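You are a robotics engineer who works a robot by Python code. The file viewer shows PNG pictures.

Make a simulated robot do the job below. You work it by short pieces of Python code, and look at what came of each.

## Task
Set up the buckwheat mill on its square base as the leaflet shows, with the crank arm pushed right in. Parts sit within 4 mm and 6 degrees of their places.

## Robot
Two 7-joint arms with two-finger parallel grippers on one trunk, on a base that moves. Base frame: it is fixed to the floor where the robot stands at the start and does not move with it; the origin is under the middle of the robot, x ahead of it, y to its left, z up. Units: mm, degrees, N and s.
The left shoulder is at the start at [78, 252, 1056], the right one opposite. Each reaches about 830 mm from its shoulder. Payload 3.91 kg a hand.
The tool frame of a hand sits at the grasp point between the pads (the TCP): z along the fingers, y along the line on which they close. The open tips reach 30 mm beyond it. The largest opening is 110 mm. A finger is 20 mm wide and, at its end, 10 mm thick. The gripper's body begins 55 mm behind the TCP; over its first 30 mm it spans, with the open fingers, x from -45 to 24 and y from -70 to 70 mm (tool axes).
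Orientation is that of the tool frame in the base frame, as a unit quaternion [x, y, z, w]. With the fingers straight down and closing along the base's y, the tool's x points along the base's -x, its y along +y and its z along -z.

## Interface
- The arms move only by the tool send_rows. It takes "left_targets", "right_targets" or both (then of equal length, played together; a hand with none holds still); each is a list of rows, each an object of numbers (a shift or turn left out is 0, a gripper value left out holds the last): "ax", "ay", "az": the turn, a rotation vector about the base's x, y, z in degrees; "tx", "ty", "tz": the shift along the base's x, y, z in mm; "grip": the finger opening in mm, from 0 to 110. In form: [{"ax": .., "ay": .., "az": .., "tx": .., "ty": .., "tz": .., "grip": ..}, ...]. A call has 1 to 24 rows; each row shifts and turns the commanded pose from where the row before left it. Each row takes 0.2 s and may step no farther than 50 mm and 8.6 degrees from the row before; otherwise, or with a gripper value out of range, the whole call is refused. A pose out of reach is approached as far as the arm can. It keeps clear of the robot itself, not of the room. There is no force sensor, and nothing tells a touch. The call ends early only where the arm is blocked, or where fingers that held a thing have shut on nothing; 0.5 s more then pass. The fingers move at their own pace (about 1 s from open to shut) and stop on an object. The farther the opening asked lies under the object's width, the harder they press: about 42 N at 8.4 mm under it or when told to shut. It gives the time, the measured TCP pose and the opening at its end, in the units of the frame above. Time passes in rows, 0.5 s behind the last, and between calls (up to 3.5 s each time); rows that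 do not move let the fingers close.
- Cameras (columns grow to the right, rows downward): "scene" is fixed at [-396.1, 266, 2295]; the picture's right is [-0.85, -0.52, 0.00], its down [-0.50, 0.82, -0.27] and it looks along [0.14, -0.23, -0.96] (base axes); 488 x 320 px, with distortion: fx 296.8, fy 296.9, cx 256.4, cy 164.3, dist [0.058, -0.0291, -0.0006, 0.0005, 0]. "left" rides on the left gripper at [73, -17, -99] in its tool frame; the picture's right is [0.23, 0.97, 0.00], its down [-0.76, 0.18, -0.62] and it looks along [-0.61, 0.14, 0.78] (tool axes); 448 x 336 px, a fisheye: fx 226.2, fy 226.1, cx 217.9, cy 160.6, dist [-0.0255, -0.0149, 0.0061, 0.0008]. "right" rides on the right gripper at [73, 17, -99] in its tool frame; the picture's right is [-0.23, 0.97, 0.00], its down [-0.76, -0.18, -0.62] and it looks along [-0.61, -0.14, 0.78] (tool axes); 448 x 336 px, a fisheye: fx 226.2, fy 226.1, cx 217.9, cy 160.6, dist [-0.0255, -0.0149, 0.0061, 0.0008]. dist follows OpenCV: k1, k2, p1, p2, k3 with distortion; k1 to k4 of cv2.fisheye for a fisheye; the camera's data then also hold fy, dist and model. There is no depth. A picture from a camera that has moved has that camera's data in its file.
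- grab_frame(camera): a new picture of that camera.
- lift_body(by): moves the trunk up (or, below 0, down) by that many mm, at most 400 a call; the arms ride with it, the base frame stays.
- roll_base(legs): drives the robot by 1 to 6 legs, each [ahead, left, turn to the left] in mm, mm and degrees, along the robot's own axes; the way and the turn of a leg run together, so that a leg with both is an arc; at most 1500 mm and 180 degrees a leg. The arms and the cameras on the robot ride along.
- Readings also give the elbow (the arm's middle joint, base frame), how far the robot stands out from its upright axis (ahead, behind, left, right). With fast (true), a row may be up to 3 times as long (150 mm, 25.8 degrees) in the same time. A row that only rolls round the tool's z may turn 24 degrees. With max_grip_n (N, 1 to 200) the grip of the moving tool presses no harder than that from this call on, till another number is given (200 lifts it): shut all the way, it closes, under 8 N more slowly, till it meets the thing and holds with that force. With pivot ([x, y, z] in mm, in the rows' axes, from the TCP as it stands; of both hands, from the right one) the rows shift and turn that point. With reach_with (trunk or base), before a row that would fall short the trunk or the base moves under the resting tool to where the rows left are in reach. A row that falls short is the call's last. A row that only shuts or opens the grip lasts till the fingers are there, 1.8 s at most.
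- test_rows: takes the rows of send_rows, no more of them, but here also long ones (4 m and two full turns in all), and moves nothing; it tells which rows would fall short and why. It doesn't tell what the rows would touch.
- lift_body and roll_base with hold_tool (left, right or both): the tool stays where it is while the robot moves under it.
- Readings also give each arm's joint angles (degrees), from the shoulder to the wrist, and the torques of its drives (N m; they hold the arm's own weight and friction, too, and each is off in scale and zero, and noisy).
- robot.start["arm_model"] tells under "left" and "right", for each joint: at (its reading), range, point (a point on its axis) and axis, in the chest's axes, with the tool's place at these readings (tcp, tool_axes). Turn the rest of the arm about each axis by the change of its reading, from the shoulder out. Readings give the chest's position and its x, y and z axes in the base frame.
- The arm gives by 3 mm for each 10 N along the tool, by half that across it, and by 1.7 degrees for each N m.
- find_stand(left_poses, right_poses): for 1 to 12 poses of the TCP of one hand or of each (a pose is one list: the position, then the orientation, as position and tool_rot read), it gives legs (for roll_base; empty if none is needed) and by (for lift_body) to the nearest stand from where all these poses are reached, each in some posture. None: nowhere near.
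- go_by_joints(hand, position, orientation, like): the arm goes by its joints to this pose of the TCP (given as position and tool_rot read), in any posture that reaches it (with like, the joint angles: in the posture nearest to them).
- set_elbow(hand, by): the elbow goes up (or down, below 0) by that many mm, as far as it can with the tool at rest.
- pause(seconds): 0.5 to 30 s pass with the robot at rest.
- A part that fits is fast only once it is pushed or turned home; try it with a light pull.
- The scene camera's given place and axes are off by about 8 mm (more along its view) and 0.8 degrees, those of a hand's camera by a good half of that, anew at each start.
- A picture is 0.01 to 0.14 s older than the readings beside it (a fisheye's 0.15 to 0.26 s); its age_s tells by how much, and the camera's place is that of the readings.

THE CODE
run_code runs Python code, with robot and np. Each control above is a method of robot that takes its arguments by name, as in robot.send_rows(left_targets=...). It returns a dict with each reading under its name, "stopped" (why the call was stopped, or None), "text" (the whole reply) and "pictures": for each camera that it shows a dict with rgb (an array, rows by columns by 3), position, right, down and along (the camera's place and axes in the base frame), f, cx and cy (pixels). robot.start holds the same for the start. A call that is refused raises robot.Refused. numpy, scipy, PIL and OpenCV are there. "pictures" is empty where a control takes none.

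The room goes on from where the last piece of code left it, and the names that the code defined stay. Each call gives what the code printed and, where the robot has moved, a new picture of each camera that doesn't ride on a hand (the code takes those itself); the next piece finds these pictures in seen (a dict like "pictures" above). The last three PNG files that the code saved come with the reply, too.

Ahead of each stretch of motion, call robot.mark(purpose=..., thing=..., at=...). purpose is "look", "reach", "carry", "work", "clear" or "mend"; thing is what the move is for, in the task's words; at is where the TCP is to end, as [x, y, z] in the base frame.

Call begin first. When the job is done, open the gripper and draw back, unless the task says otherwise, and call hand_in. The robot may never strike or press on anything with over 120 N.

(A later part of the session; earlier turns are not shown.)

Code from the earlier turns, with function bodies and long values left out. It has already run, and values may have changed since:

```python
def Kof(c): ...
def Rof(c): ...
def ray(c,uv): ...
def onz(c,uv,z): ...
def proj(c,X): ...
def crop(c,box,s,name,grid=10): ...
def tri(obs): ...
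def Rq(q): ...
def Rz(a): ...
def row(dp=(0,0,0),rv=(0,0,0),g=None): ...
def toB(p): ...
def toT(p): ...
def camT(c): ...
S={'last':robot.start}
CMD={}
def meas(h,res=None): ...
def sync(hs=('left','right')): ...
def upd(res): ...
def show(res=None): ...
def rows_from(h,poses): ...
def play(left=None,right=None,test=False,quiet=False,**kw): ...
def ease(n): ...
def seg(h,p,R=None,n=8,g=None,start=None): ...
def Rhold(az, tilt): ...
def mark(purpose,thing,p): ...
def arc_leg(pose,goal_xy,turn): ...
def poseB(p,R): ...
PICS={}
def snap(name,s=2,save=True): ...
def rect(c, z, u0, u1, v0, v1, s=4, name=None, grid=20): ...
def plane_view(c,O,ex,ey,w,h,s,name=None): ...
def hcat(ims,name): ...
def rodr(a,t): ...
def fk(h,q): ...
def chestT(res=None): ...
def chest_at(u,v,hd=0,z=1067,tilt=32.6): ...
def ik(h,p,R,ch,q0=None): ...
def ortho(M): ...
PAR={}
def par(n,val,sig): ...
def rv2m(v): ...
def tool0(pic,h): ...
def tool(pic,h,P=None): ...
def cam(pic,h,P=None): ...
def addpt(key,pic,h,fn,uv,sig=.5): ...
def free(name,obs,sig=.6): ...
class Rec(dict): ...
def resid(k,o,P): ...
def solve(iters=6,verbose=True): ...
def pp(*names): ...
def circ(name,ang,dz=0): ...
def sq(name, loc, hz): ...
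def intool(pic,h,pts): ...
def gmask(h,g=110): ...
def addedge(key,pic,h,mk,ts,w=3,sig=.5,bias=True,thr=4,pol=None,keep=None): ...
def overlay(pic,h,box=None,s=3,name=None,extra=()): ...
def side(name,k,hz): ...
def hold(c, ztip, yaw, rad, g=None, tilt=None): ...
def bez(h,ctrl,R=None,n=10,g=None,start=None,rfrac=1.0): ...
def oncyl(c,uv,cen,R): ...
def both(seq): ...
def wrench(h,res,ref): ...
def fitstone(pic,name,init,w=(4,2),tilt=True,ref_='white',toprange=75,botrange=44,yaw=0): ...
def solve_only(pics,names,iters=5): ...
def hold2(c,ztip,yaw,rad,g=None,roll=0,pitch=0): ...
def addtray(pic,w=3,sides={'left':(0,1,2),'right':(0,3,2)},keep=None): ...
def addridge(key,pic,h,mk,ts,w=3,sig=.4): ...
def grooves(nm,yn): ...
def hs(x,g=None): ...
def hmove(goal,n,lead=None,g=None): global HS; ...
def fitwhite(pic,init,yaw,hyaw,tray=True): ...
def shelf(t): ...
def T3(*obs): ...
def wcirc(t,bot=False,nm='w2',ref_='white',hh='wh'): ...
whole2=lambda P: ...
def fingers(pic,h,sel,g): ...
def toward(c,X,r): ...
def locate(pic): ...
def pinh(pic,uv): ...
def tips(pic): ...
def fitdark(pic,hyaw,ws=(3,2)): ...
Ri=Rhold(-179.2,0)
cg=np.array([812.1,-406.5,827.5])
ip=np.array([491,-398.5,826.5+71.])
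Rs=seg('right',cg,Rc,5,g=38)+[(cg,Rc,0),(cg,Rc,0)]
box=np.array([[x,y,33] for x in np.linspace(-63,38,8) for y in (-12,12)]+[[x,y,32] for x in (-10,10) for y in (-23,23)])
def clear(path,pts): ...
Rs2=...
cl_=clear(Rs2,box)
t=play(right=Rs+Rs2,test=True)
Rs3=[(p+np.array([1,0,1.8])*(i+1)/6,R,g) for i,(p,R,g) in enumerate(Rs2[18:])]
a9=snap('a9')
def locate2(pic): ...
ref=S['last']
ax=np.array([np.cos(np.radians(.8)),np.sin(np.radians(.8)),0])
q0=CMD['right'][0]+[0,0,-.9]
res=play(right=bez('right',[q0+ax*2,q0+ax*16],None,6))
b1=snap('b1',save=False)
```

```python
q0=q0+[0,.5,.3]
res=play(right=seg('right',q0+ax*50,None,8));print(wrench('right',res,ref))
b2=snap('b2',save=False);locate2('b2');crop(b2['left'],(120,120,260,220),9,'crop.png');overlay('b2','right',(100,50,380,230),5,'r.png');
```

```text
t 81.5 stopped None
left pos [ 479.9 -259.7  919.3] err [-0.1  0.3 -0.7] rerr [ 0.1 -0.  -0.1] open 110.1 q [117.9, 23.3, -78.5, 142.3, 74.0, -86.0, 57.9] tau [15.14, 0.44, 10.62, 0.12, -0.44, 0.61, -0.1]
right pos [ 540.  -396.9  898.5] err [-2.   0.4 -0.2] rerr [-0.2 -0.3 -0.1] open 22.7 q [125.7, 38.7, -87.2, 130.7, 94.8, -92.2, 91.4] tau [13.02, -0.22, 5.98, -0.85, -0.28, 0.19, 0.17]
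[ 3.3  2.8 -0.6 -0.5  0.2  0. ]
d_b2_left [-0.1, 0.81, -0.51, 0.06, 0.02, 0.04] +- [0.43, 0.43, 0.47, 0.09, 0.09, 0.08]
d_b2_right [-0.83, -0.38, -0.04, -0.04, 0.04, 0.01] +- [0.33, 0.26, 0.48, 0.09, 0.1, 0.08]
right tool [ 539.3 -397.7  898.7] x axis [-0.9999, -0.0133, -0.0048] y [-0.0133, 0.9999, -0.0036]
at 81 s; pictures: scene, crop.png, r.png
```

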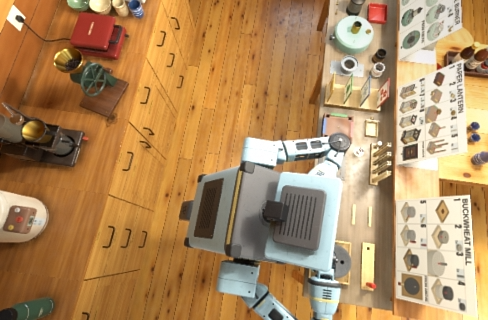

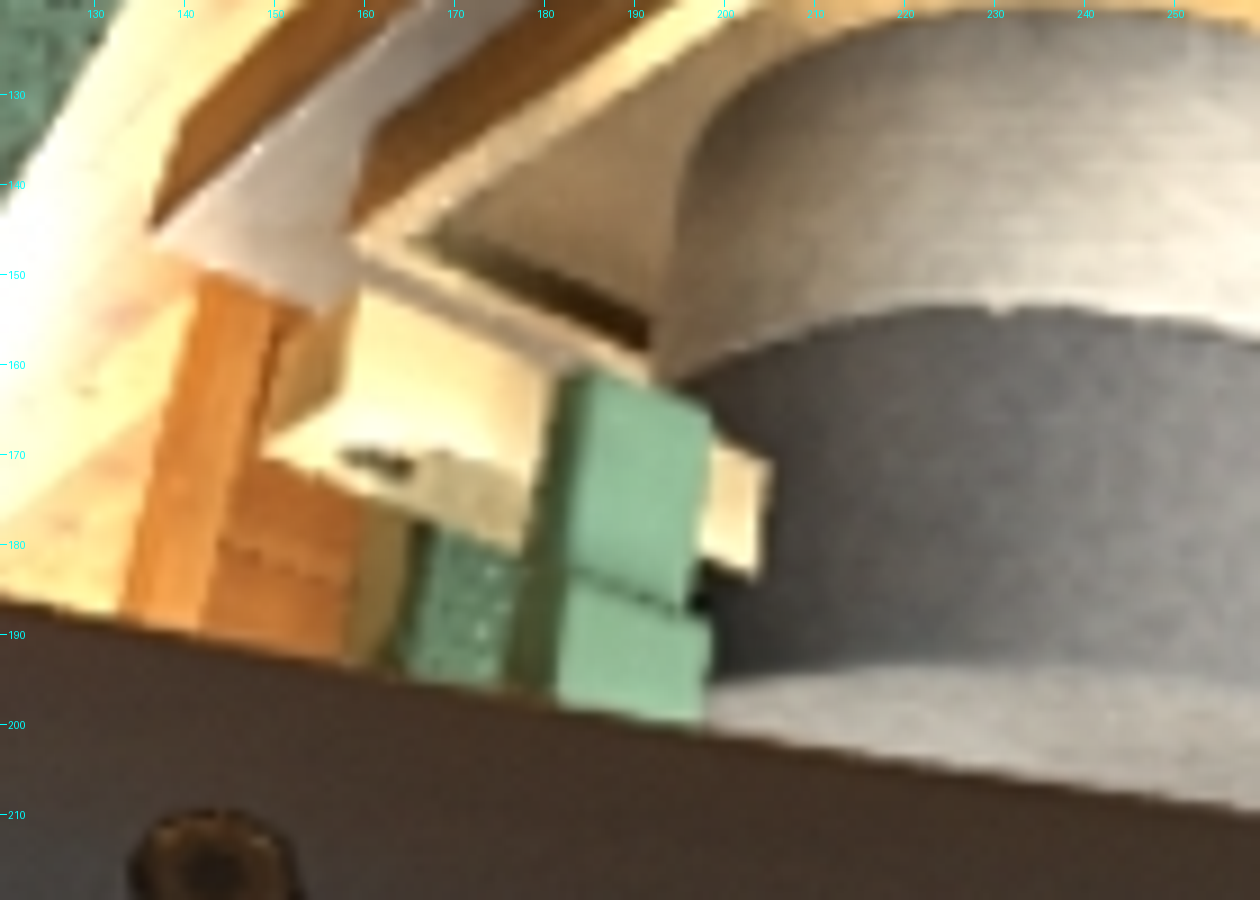

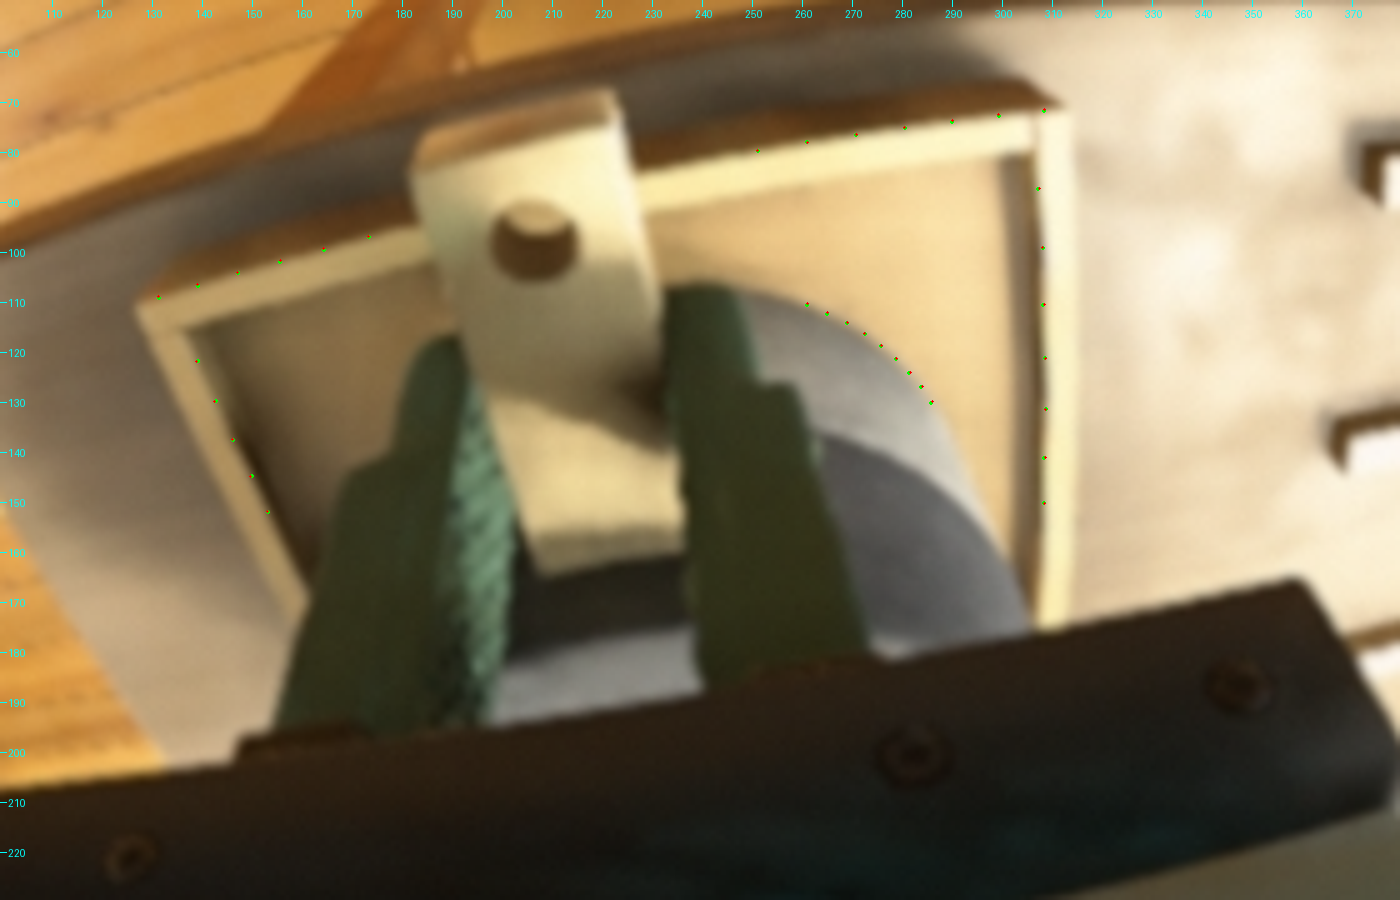

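```python
res=play(right=seg('right',q0+ax*58,None,4));print(wrench('right',res,ref))
b3=snap('b3',save=False);locate2('b3');crop(b3['left'],(120,120,260,220),9,'crop.png');overlay('b3','right',(100,50,380,230),5,'r.png');
```

```text
t 82.4 stopped None
left pos [ 479.1 -259.6  918.8] err [-0.9  0.4 -1.2] rerr [ 0.1 -0.  -0.1] open 110.1 q [117.9, 23.4, -78.5, 142.3, 74.0, -86.0, 57.9] tau [15.17, 0.63, 10.7, 0.01, -0.45, 0.59, -0.09]
right pos [ 542.8 -398.6  899. ] err [-7.2 -1.4  0.3] rerr [-0.2  0.   0.1] open 22.7 q [125.5, 38.7, -87.2, 129.7, 95.0, -92.3, 90.3] tau [15.01, 1.47, 7.24, -4.32, -2.38, 0.03, 0.07]
[15.1  1.6  0.4 -0.4  0.3  0.1]
d_b3_left [-0.02, 0.47, -0.03, 0.02, -0.0, 0.04] +- [0.43, 0.43, 0.47, 0.09, 0.09, 0.08]
d_b3_right [-0.33, 0.4, 0.14, 0.02, 0.02, -0.01] +- [0.32, 0.26, 0.48, 0.09, 0.1, 0.08]
right tool [ 543.1 -398.3  898.7] x axis [-0.9999, -0.0152, 0.0009] y [-0.0152, 0.9999, -0.0042]
at 83 s; pictures: scene, crop.png, r.png
```

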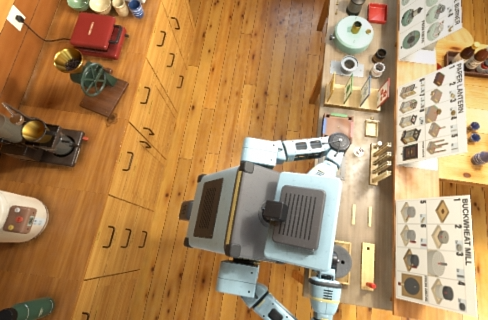

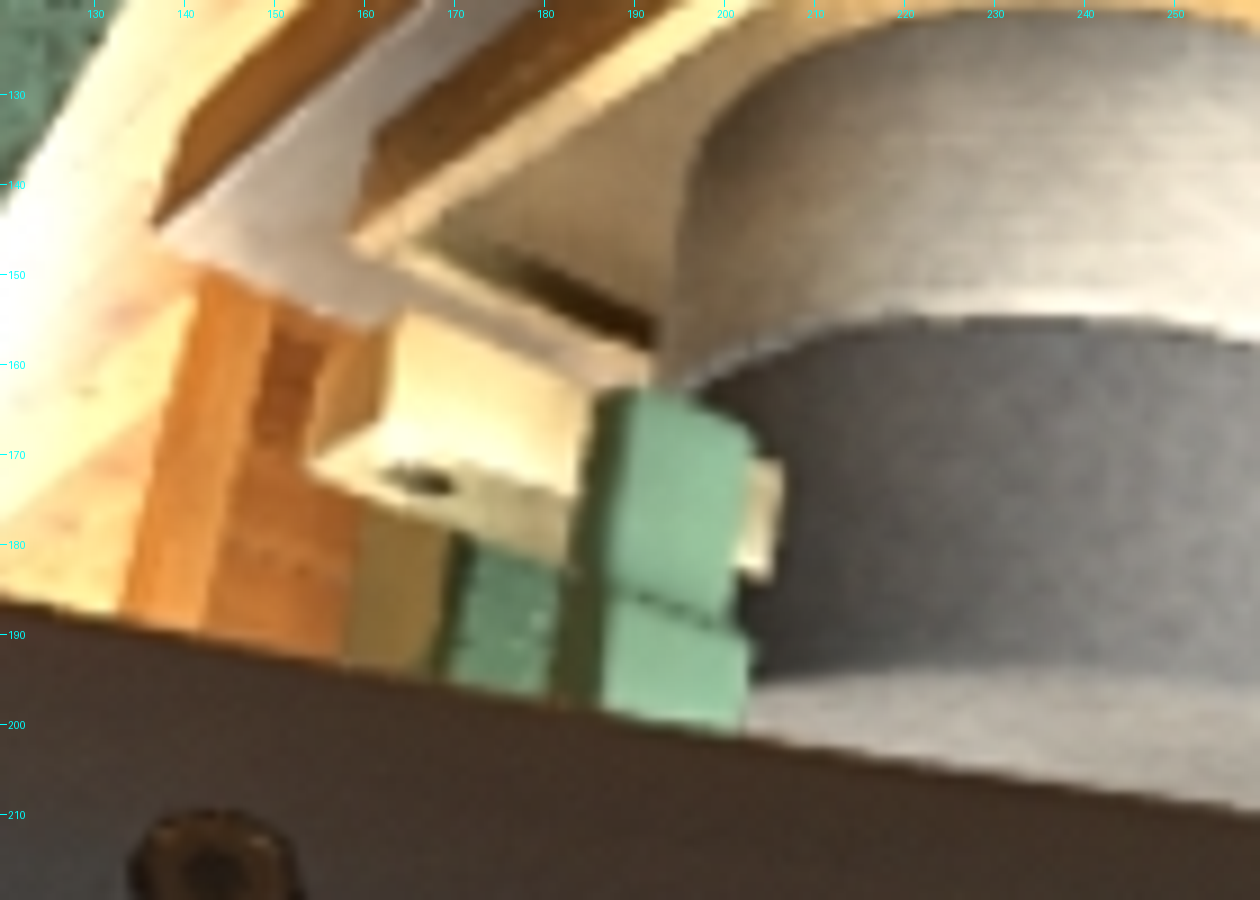

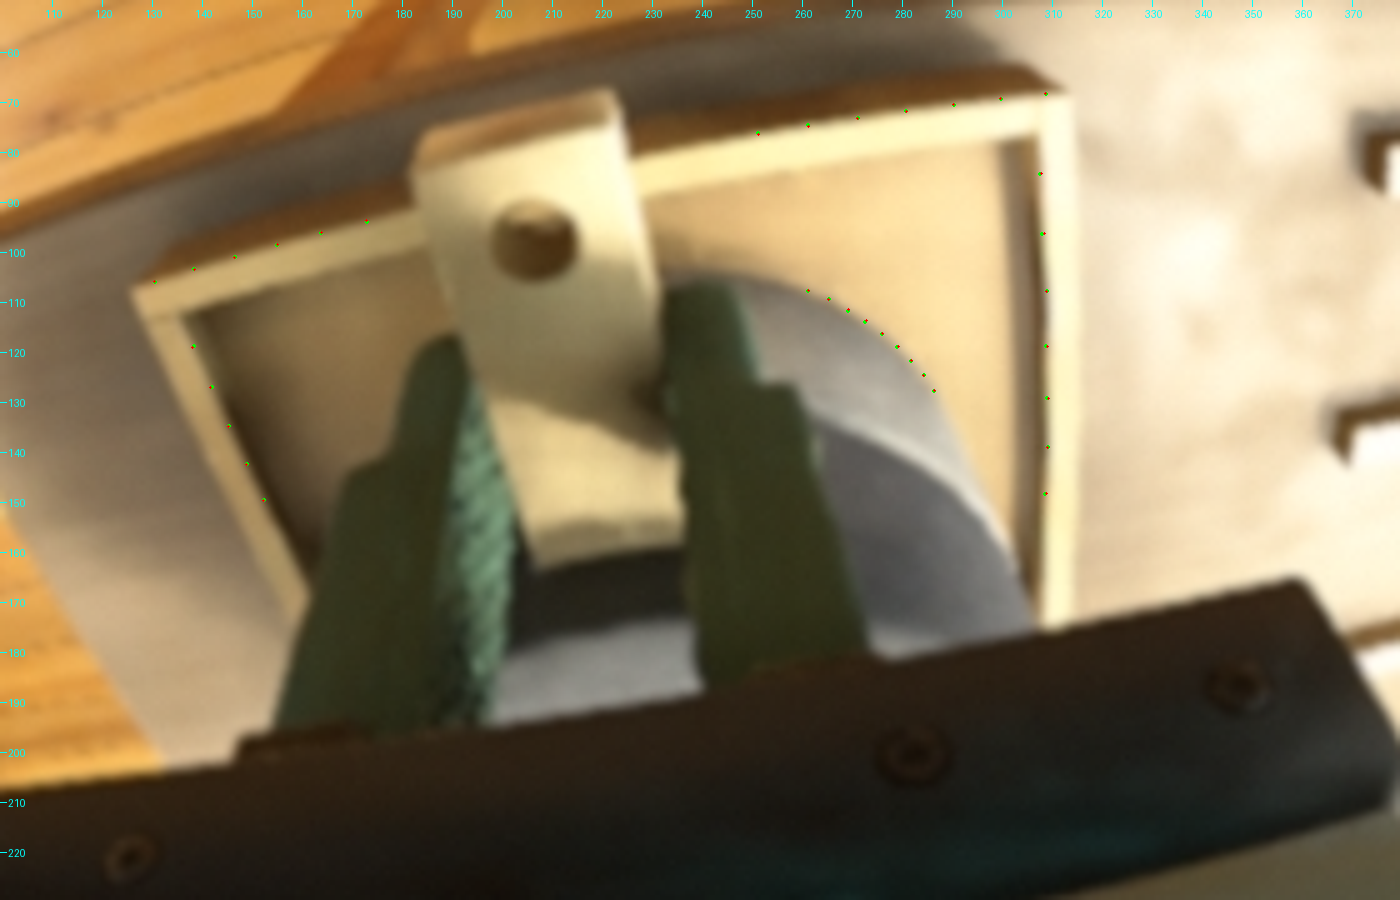

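```python
res=play(right=seg('right',q0+ax*62,None,3));print(wrench('right',res,ref))
b4=snap('b4',save=False);locate2('b4');crop(b4['left'],(120,120,260,220),9,'crop.png');overlay('b4','right',(100,50,380,230),5,'r.png')
def mouth(pic):
    im=PICS[pic]['right']['rgb'].astype(float).mean(2);o=[]
    for x in range(212,233,4):
        pr=im[158:172,x] if x<222 else im[156:172,x];y0=158 if x<222 else 156
        lo=pr[-4:].mean();th=lo+45;i=np.where(pr>th)[0]
        if len(i): i=i[-1];o.append(y0+i+(pr[i]-th)/(pr[i]-pr[i+1]))
    return np.mean(o)
print([round(mouth(k),2) for k in ('b2','b3','b4')])
```

```text
t 83.3 stopped None
left pos [ 478.5 -259.8  919. ] err [-1.5  0.2 -1. ] rerr [ 0.1 -0.  -0.1] open 110.1 q [117.9, 23.4, -78.5, 142.3, 74.0, -86.0, 57.9] tau [15.05, 0.48, 10.75, 0.1, -0.47, 0.61, -0.09]
right pos [ 544.9 -397.2  899.3] err [-9.1 -0.1  0.6] rerr [-0.3  0.7  0.2] open 22.7 q [125.4, 38.5, -87.2, 129.1, 95.5, -92.5, 89.7] tau [16.53, 1.87, 8.11, -6.62, -4.33, 0.28, 0.05]
[23.3  3.5 -0.5 -0.5 -0.1  0.2]
d_b4_left [0.03, 0.45, -0.06, 0.03, -0.01, 0.03] +- [0.43, 0.43, 0.47, 0.09, 0.09, 0.08]
d_b4_right [-0.11, -0.03, 0.13, -0.01, 0.01, -0.01] +- [0.32, 0.26, 0.48, 0.09, 0.1, 0.08]
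right tool [ 543.9 -398.2  899. ] x axis [-0.9998, -0.017, 0.0115] y [-0.017, 0.9998, -0.005]
[np.float64(161.34), np.float64(159.91), np.float64(159.56)]
at 83 s; pictures: scene, crop.png, r.png
```

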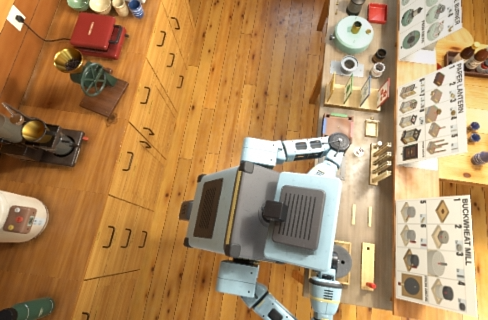

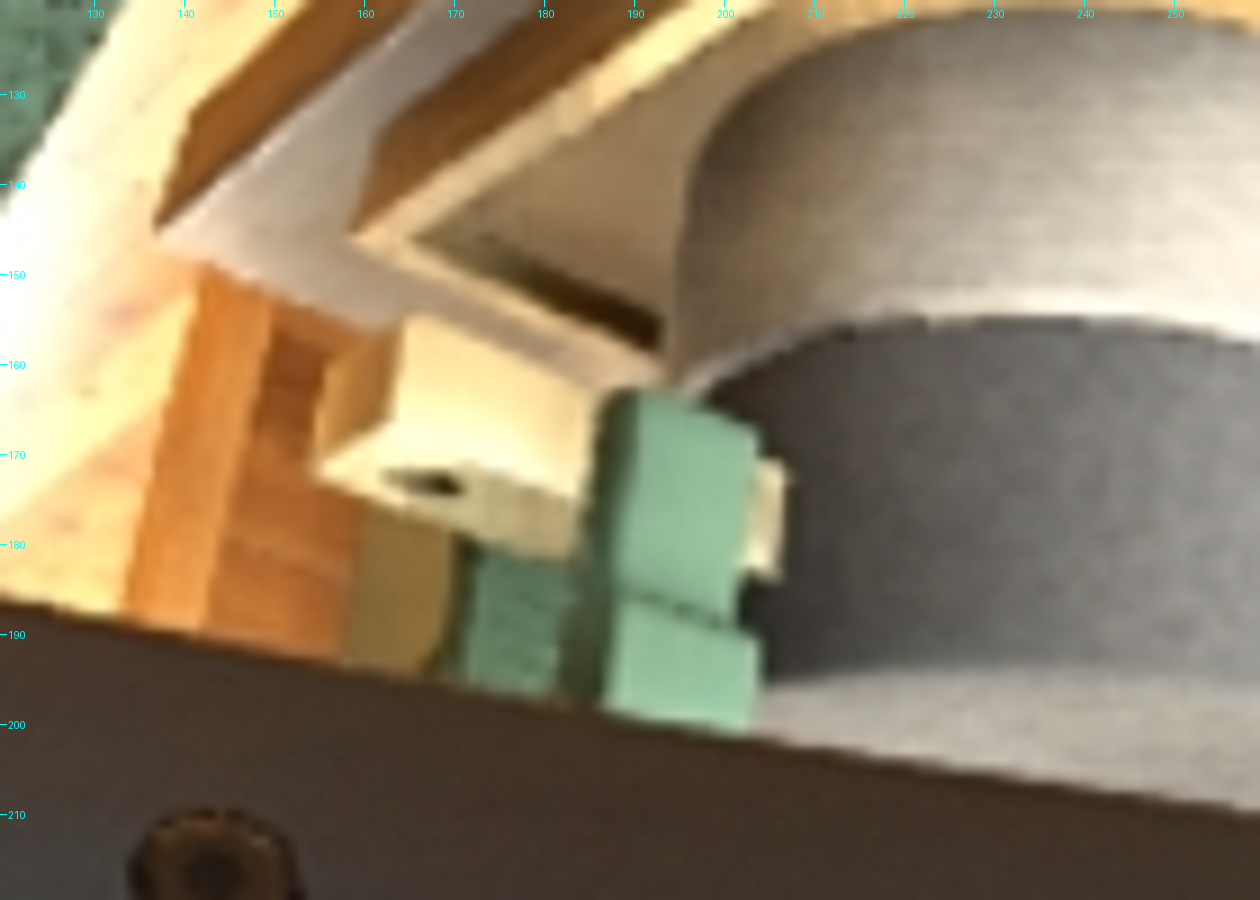

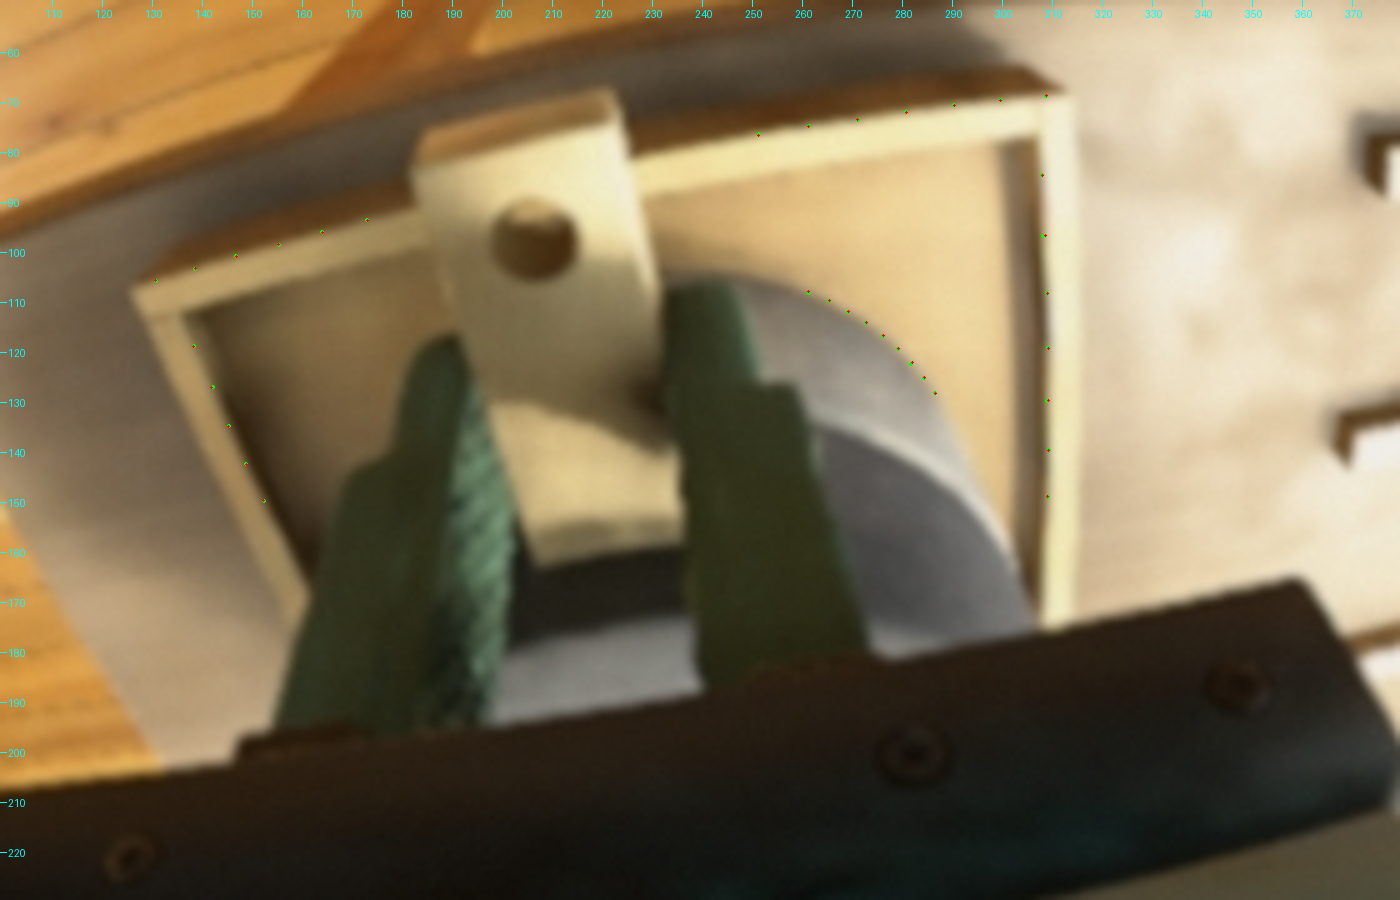

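```python
res=play(right=seg('right',q0+ax*47.5,None,5));print(wrench('right',res,ref))
b5=snap('b5',save=False);locate2('b5');crop(b5['left'],(120,120,260,220),9,'crop.png');overlay('b5','right',(100,50,380,230),5,'r.png')
print([round(mouth(k),2) for k in ('b2','b3','b4','b5')])
d=PAR['lf2']-PAR['lf3'];ex_=np.array([np.sin(np.radians(.8)),-np.cos(np.radians(.8)),0]);d=d-ex_*(d@ex_);ey_=-d/np.linalg.norm(d);print(ey_.round(3).tolist())
O_=PAR['lf3']-ex_*60-ey_*110
hcat([plane_view(cam(p,h),O_,ex_,ey_,120,125,5) for p,h in (('B','right'),('J','right'),('M','left'))],'l.png')
```

```text
t 84.8 stopped None
left pos [ 478.9 -259.1  919.7] err [-1.1  0.9 -0.3] rerr [ 0.1 -0.  -0. ] open 110.1 q [117.9, 23.4, -78.5, 142.3, 74.0, -86.0, 57.9] tau [15.12, 0.54, 10.63, 0.11, -0.45, 0.57, -0.09]
right pos [ 540.  -397.5  899.6] err [ 0.5 -0.2  0.9] rerr [-0.1 -0.6 -0.1] open 22.7 q [125.4, 38.8, -87.0, 131.2, 94.4, -92.3, 91.6] tau [12.04, 0.16, 6.09, 0.84, 0.65, 0.11, 0.16]
[-2.4 -0.6  0.4  0.   0.   0. ]
d_b5_left [0.04, 0.59, -0.24, 0.04, 0.0, 0.04] +- [0.43, 0.43, 0.47, 0.09, 0.09, 0.08]
d_b5_right [0.11, -0.19, 0.0, -0.01, 0.0, -0.03] +- [0.33, 0.26, 0.48, 0.09, 0.1, 0.08]
right tool [ 540.3 -398.1  899.1] x axis [-0.9999, -0.0123, -0.0089] y [-0.0123, 0.9999, -0.0023]
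[np.float64(161.34), np.float64(159.91), np.float64(159.56), np.float64(163.13)]
[-0.487, -0.007, -0.873]
at 85 s; pictures: scene, crop.png, r.png, l.png
```

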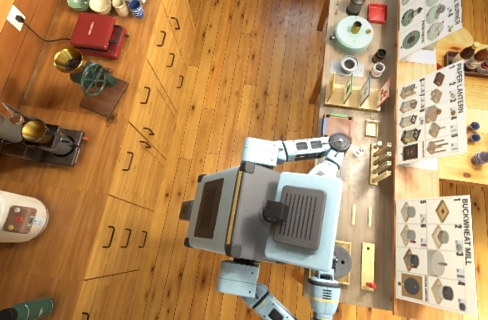

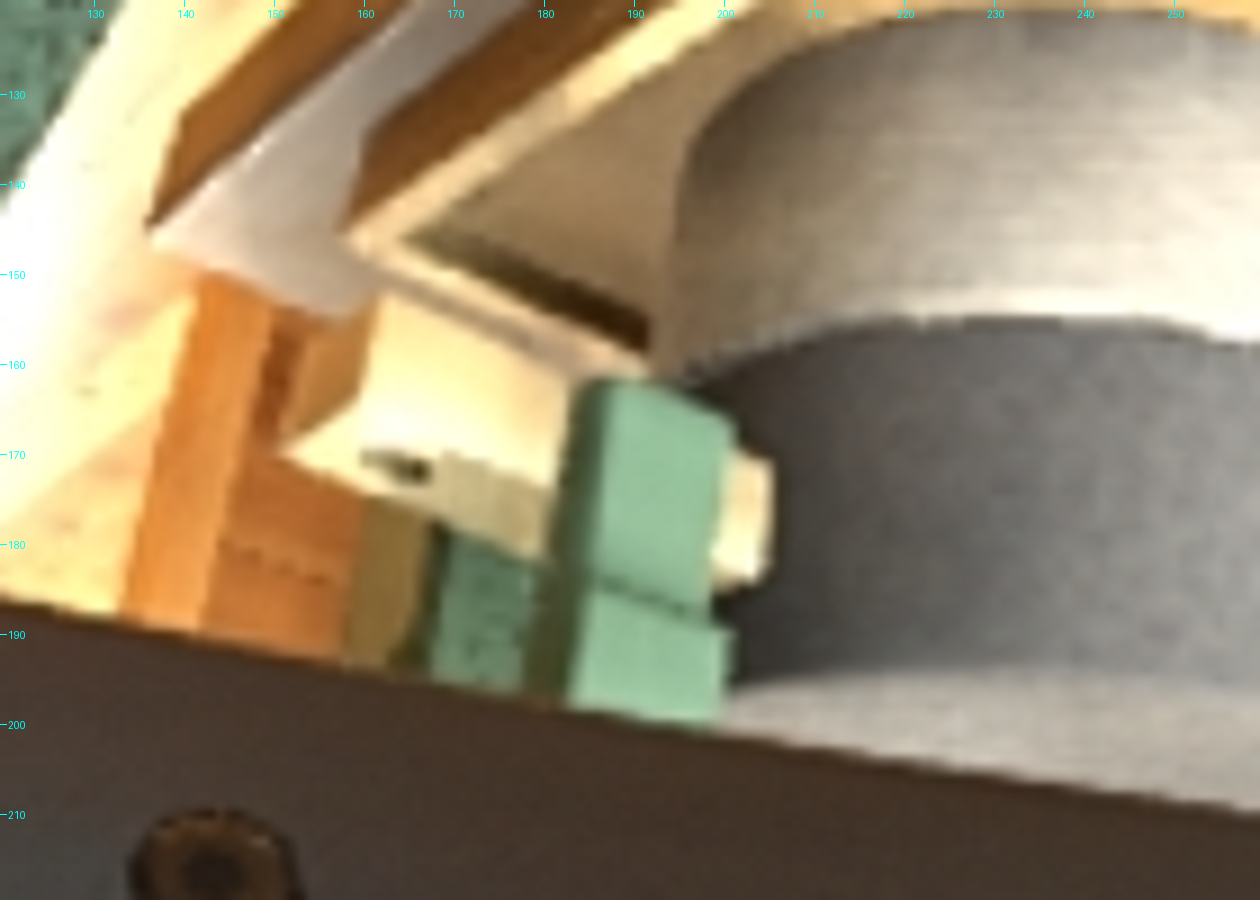

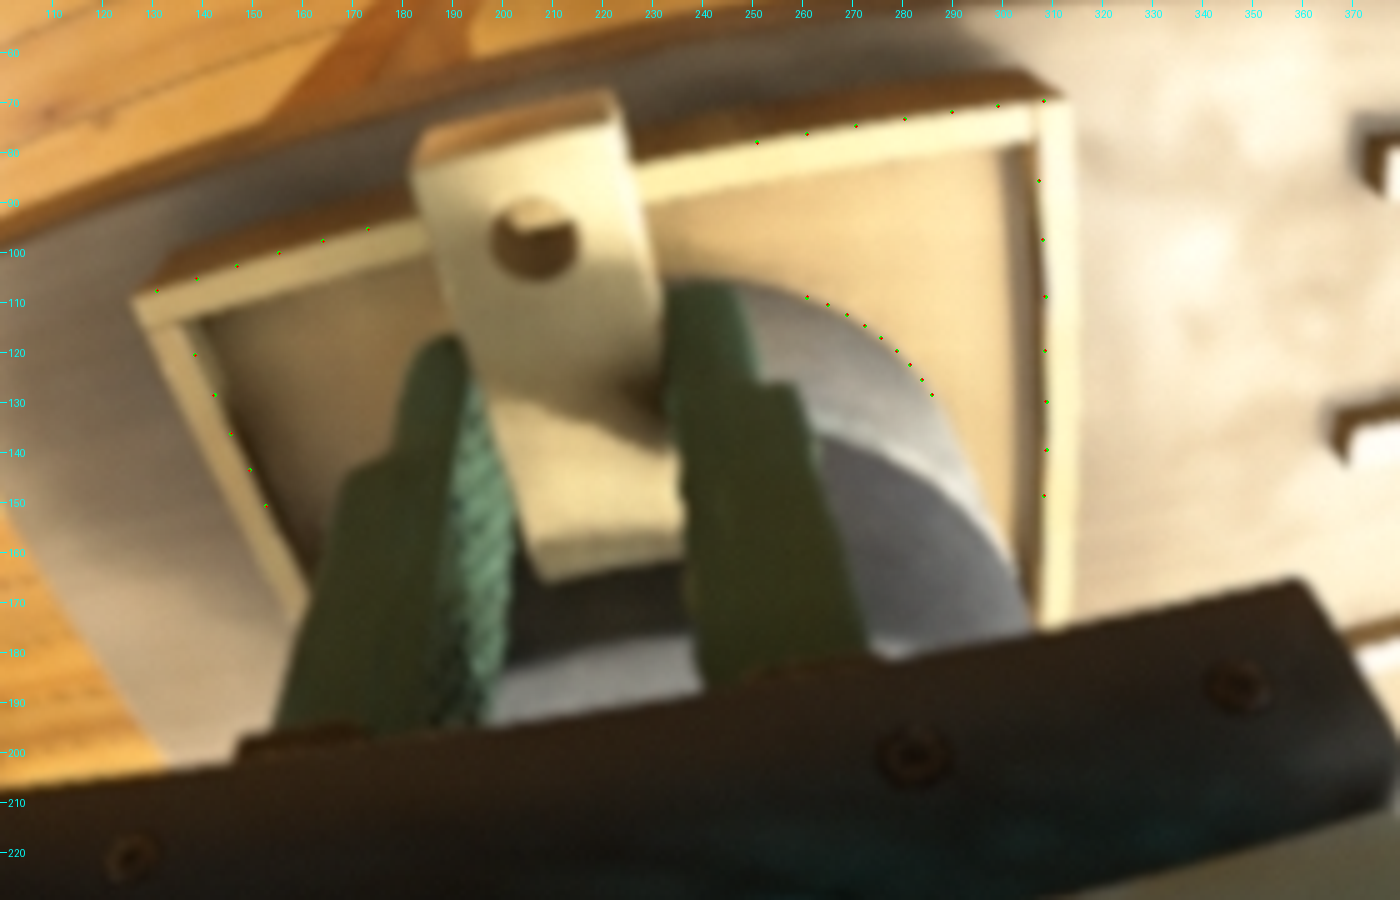

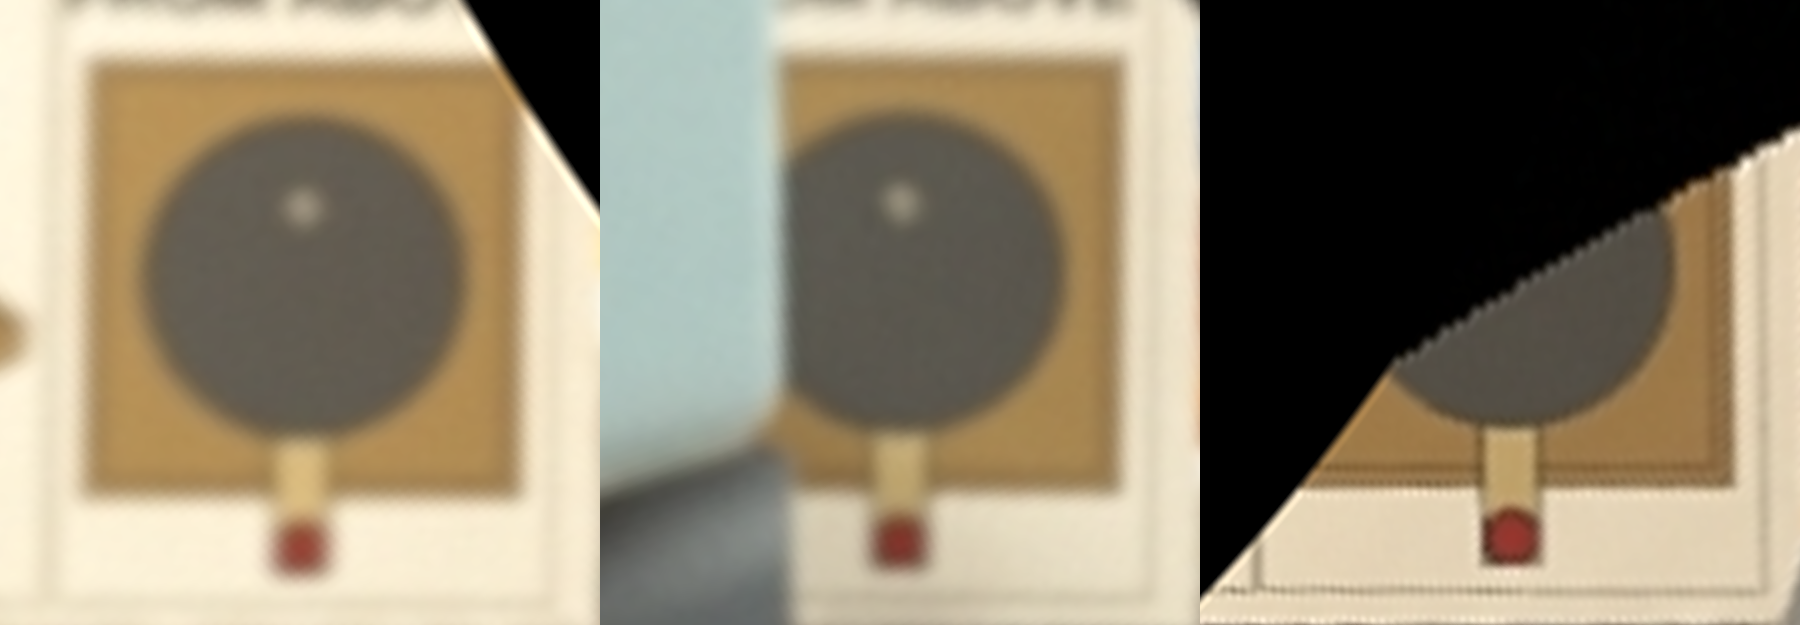

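```python
for pic in ('b3','b4','b5'):
    c=cam(pic,'right');p,Rm=tool(pic,'right');zt=p[2]-17.8
    X=onz(c,[(222,mouth(pic)),(202,78.3),(206.3,97.4)],zt);print(pic,X,'exposed',X[0,0]-X[1,0],'hole-mouth',X[0,0]-X[2,0])
    print(T3((pic,'right',(206.3,97.4)),(pic,'left',{'b3':(166,172.9),'b4':(166.8,173.1),'b5':(163.7,171.4)}[pic])))
    nm='k_'+pic;par(nm,[633,-397,896.7,0,0],[5,5,.4,.1,.1])
    for w_ in (3,1.5):
        addedge('kbot',pic,'left',lambda t:wcirc(t,True,nm,'dark','dh'),np.arange(70,165,4),w=w_,bias='k')
        addedge('ktop',pic,'left',lambda t:wcirc(t,False,nm,'dark','dh'),np.arange(70,165,4),w=w_,bias='k')
        addedge('kbot',pic,'right',lambda t:wcirc(t,True,nm,'dark','dh'),np.arange(110,150,3),w=w_,bias='k')
        solve_only([pic],[nm])
    pp(nm)
O2=PAR['lf3']-ex_*50-ey_*45
hcat([plane_view(cam('M','left'),O2,ex_,ey_,100,60,14)],'l.png')
crop(b4['right'],(175,60,250,175),9,'r.png',5);
```

```text
b3 [[ 564.5 -399.4  880.9]
 [ 504.9 -398.5  880.9]
 [ 517.  -398.9  880.9]] exposed 59.527560957171204 hole-mouth 47.4360134305349
(array([ 517. , -398.7,  882. ]), [0.4, 0.4])
k_b3 [632.93, -397.9, 896.62, -0.06, 0.04] +- [0.48, 0.38, 0.33, 0.1, 0.1]
b4 [[ 564.6 -399.3  881.2]
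 [ 505.7 -398.6  881.2]
 [ 517.8 -399.   881.2]] exposed 58.933952661709554 hole-mouth 46.85184309318663
(array([ 517.7, -398.8,  882.1]), [0.2, 0.2])
k_b4 [633.25, -397.8, 896.68, -0.03, 0.01] +- [0.48, 0.38, 0.33, 0.1, 0.1]
b5 [[ 564.8 -399.9  881.3]
 [ 502.2 -398.2  881.3]
 [ 514.3 -398.6  881.3]] exposed 62.65061496977768 hole-mouth 50.55007073127649
(array([ 514.6, -398.5,  881.7]), [0.4, 0.4])
k_b5 [633.51, -397.65, 896.79, -0.03, 0.03] +- [0.49, 0.38, 0.33, 0.1, 0.1]
at 85 s; pictures: l.png, r.png
```

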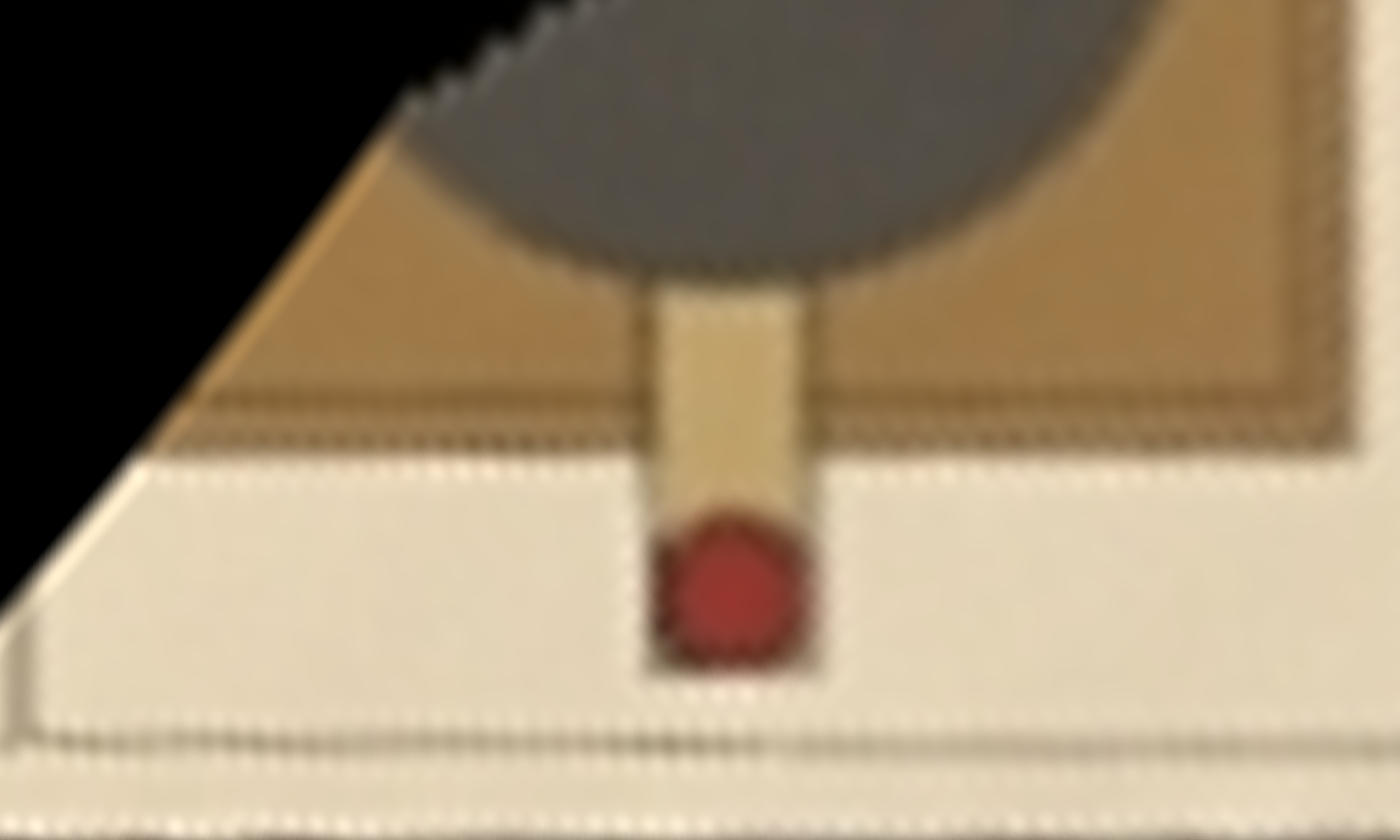

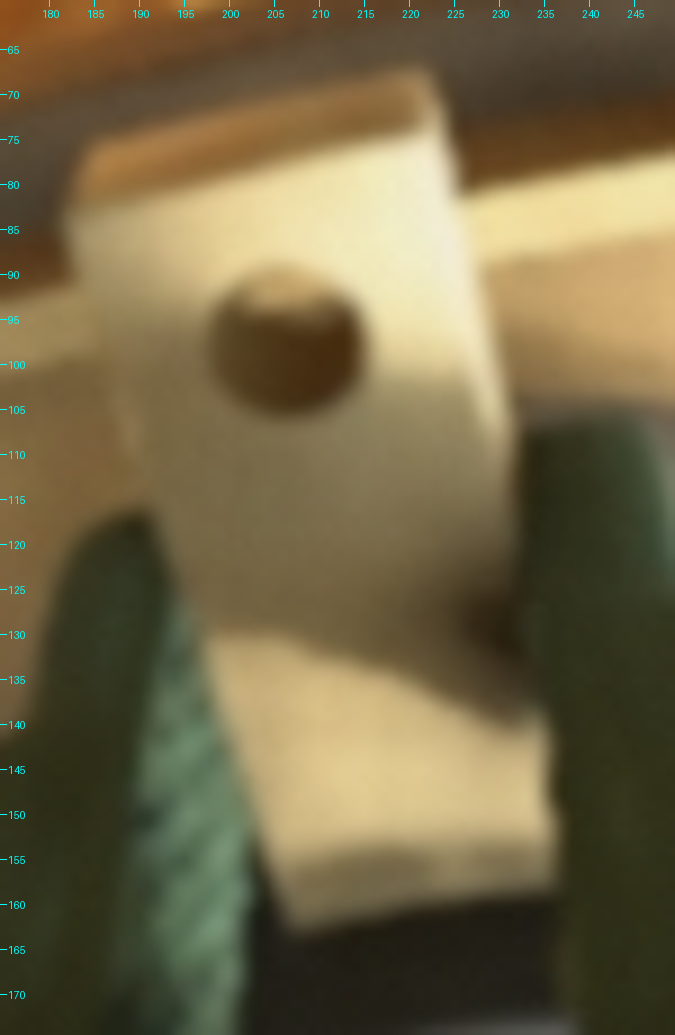

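```python
mark('work','crank arm',q0+ax*52)
q1=q0+[0,-.3,0]
A1=seg('right',q1+ax*6,None,7)
A2=seg('right',q1+ax*20,None,4,start=A1[-1])
res=play(right=A1+A2);w=wrench('right',res,ref);print(w)
if (meas('right')[0]-CMD['right'][0])[0]>-3:
    ref2=res
    res=play(right=seg('right',q1+ax*47.5,None,6));print(wrench('right',res,ref));c0=snap('c0',save=False);print(mouth('c0'))
    res=play(right=seg('right',q1+ax*60,None,5));print(wrench('right',res,ref));c1=snap('c1',save=False);print(mouth('c1'))
    res=play(right=seg('right',q1+ax*51.5,None,4));print(wrench('right',res,ref));c2=snap('c2',save=False);print(mouth('c2'))
```

```text
t 87.3 stopped None
left pos [ 478.5 -259.2  919.9] err [-1.5  0.8 -0.1] rerr [ 0.1 -0.  -0. ] open 110.1 q [118.2, 23.3, -78.3, 142.3, 74.3, -86.1, 58.0] tau [14.88, 0.21, 10.41, 0.03, -0.55, 0.61, -0.1]
right pos [ 512.6 -397.8  899.1] err [0.6 0.2 0.4] rerr [-0.2 -0.5 -0.1] open 22.7 q [126.5, 38.9, -87.3, 136.3, 95.5, -91.6, 96.7] tau [12.42, -0.3, 5.63, -0.41, 0.01, 0.13, 0.16]
[ 1.7  2.5 -1.6 -0.5  0.1  0. ]
t 88.8 stopped None
left pos [ 478.5 -259.3  919.8] err [-1.5  0.7 -0.2] rerr [ 0.1 -0.  -0.1] open 110.1 q [118.2, 23.3, -78.3, 142.3, 74.3, -86.1, 58.0] tau [15.02, 0.57, 10.59, -0.03, -0.46, 0.61, -0.08]
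right pos [ 538.8 -399.2  899.3] err [-0.7 -1.5  0.6] rerr [-0.3 -0.3  0. ] open 22.7 q [126.0, 38.7, -87.2, 131.1, 95.0, -92.2, 91.7] tau [13.14, 0.09, 6.28, -0.17, -0.07, 0.3, 0.16]
[ 1.   1.1  0.4 -0.1 -0.1  0. ]
166.81868220184438
t 90.0 stopped None
left pos [ 478.1 -258.7  920.2] err [-1.9  1.3  0.2] rerr [ 0.1 -0.  -0.1] open 110.1 q [118.2, 23.3, -78.3, 142.3, 74.3, -86.1, 58.0] tau [15.01, 0.37, 10.67, 0.05, -0.48, 0.62, -0.1]
right pos [ 543.3 -397.9  898.4] err [-8.7 -0.5 -0.3] rerr [-0.3  0.4  0.1] open 22.7 q [125.8, 38.6, -87.2, 129.3, 95.5, -92.4, 90.0] tau [15.24, 1.36, 7.54, -6.0, -3.58, 0.33, 0.06]
[21.1  4.2 -1.6 -0.6  0.2  0.2]
159.81699104770874
t 91.1 stopped None
left pos [ 480.5 -259.9  918.3] err [ 0.5  0.1 -1.7] rerr [ 0.1 -0.  -0. ] open 110.1 q [118.2, 23.3, -78.3, 142.3, 74.3, -86.1, 58.0] tau [15.15, 0.58, 10.61, 0.02, -0.47, 0.6, -0.07]
right pos [ 542.8 -397.7  898. ] err [-0.7 -0.2 -0.7] rerr [-0.2 -0.2 -0.1] open 22.7 q [125.7, 38.7, -87.0, 130.2, 95.0, -92.4, 90.9] tau [13.52, 0.34, 6.54, 0.08, 0.18, 0.29, 0.19]
[-0.1  0.1  2.   0.1 -0.   0. ]
159.97994391951727
at 91 s; pictures: scene
```

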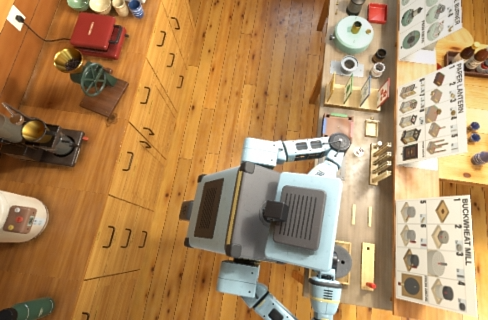

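```python
res=play(right=seg('right',q1+ax*49.5,None,2));print(wrench('right',res,ref));c3=snap('c3',save=False);print(mouth('c3'))
hcat([crop(PICS[k]['right'],(175,60,320,185),4,None) for k in ('c1','c2','c3')],'r.png')
```

```text
t 91.6 stopped None
left pos [ 480.6 -260.   918.2] err [ 0.6  0.  -1.8] rerr [ 0.1 -0.  -0. ] open 110.1 q [118.2, 23.3, -78.3, 142.3, 74.3, -86.1, 58.0] tau [15.14, 0.41, 10.71, 0.12, -0.46, 0.6, -0.09]
right pos [ 544.1 -398.   898.4] err [ 2.6 -0.4 -0.3] rerr [-0.2 -0.4 -0.1] open 22.7 q [125.8, 38.7, -87.0, 130.4, 94.8, -92.4, 91.2] tau [12.99, -1.33, 6.02, 1.17, 0.65, 0.57, 0.11]
[-3.2  3.8  0.8 -0.4 -0.1  0.1]
160.13928506073805
at 92 s; pictures: scene, r.png
```

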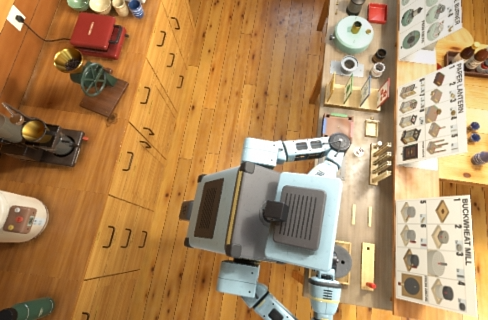

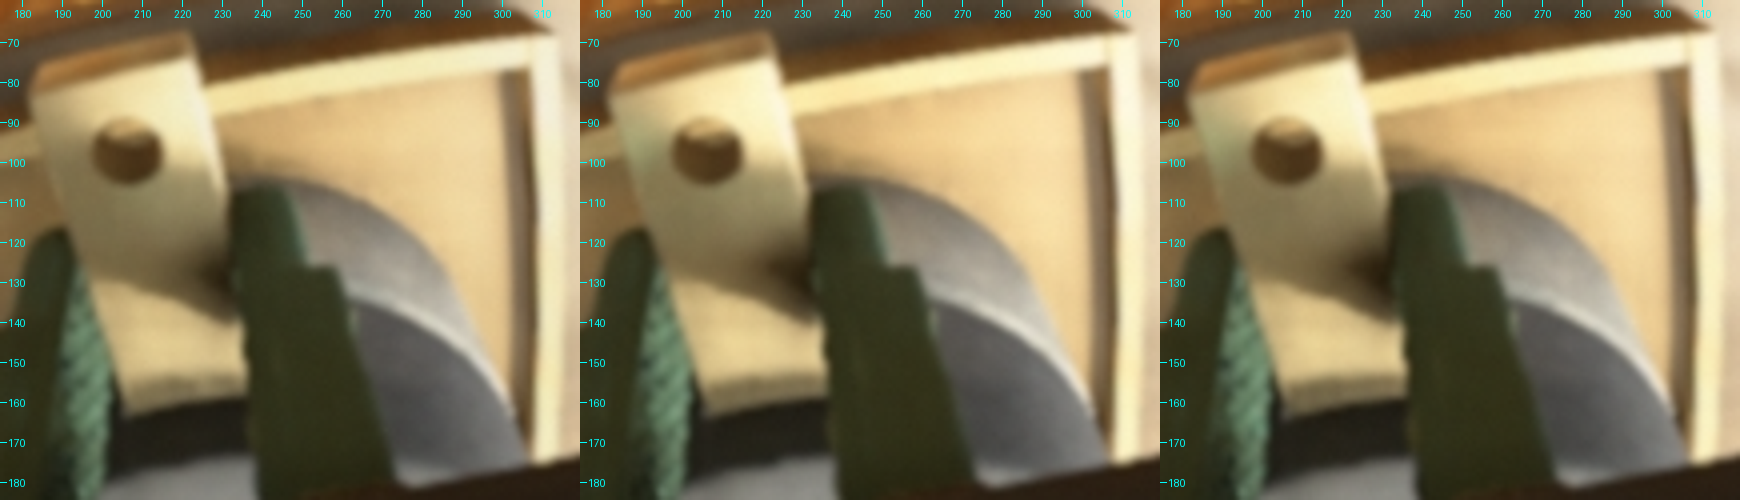

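```python
hg=np.array([812.2,-474.8,858.5])
pr=q1+ax*53
R1=[(pr,Ri,None),(pr,Ri,46),(pr,Ri,46),(pr+[-1,0,8],Ri,46)]
R2=bez('right',[pr+[-5,0,90],hg+[-60,15,130],hg+[0,0,90],hg+[0,0,48]],Ri,15,g=46,start=R1[-1])
fb=np.array([[x,y,31] for x in (-10,10) for y in (-35,-23,23,35)])
cl_=clear(R2,fb);print(cl_)
t=play(right=R1+R2,test=True)
if 'every row' in t['text'] and cl_[:,3].min()>8:
    mark('clear','crank arm',R1[-1][0]);play(right=R1,quiet=True);c4=snap('c4',save=False)
    mark('reach','red handle',hg);res=play(right=R2);c5=snap('c5')
```

```text
[[ 545.3 -398.1  919.     9.6  248.1]
 [ 552.2 -400.3  932.6    4.6  241. ]
 [ 566.6 -404.7  945.8   17.8  226.1]
 [ 589.  -411.4  956.9   28.9  203. ]
 [ 618.4 -420.   965.    37.   172.8]
 [ 652.2 -429.9  969.2   41.2  138.2]
 [ 687.6 -440.1  969.6   41.6  102.5]
 [ 721.4 -449.7  966.2   38.2   69. ]
 [ 750.9 -458.1  959.8   42.    60.8]
 [ 774.6 -464.6  951.3   66.6   52.3]
 [ 791.7 -469.3  941.4   84.4   42.4]
 [ 802.8 -472.3  931.2   95.9   32.2]
 [ 809.  -474.   921.6  102.2   22.6]
 [ 811.6 -474.7  913.1  105.    14.1]
 [ 812.2 -474.8  906.5  105.6   13.2]]
every row is in reach
at 92 s; pictures: scene
```

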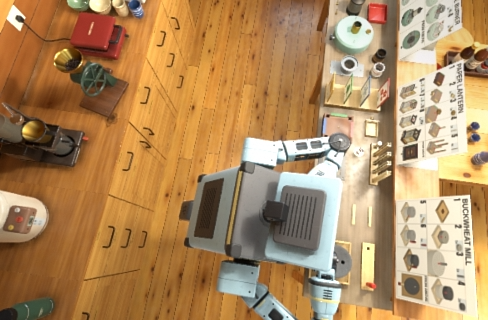

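```python
R2=bez('right',[pr+[-12,0,70],pr+[0,0,100],hg+[-50,12,130],hg+[0,0,90],hg+[0,0,48]],Ri,16,g=46,start=R1[-1])
cl_=clear(R2,fb);print(cl_[:5],np.abs(np.diff(cl_[:,0])).max())
t=play(right=R1+R2,test=True)
if 'every row' in t['text'] and cl_[:,3].min()>8:
    mark('clear','crank arm',R1[-1][0]);play(right=R1,quiet=True);c4=snap('c4',save=False)
    mark('reach','red handle',hg);res=play(right=R2);c5=snap('c5')
    crop(c4['right'],(100,30,380,210),5,'crop.png')
```

```text
[[ 542.4 -397.6  917.7   12.2  251.1]
 [ 541.9 -397.9  930.4   12.7  251.5]
 [ 544.8 -399.   943.6   15.6  248.5]
 [ 553.2 -401.6  955.9   27.9  239.8]
 [ 569.2 -406.2  966.2   38.2  223.3]] 37.61640631465116
every row is in reach
t 96.5 stopped None
left pos [ 480.7 -259.9  918.2] err [ 0.7  0.1 -1.8] rerr [ 0.1 -0.  -0. ] open 110.1 q [118.4, 23.3, -78.1, 142.3, 74.5, -86.2, 58.0] tau [14.77, 0.9, 10.64, 0.05, -0.46, 0.62, -0.11]
right pos [ 811.8 -474.3  905.3] err [-0.4  0.5 -1.2] rerr [-0.  -0.1 -0.2] open 45.7 q [125.2, 26.9, -87.5, 65.9, 90.5, -94.3, 38.3] tau [21.09, 0.3, 7.04, 0.82, 0.16, 0.14, 0.25]
at 97 s; pictures: scene, l.png, r.png, crop.png
```

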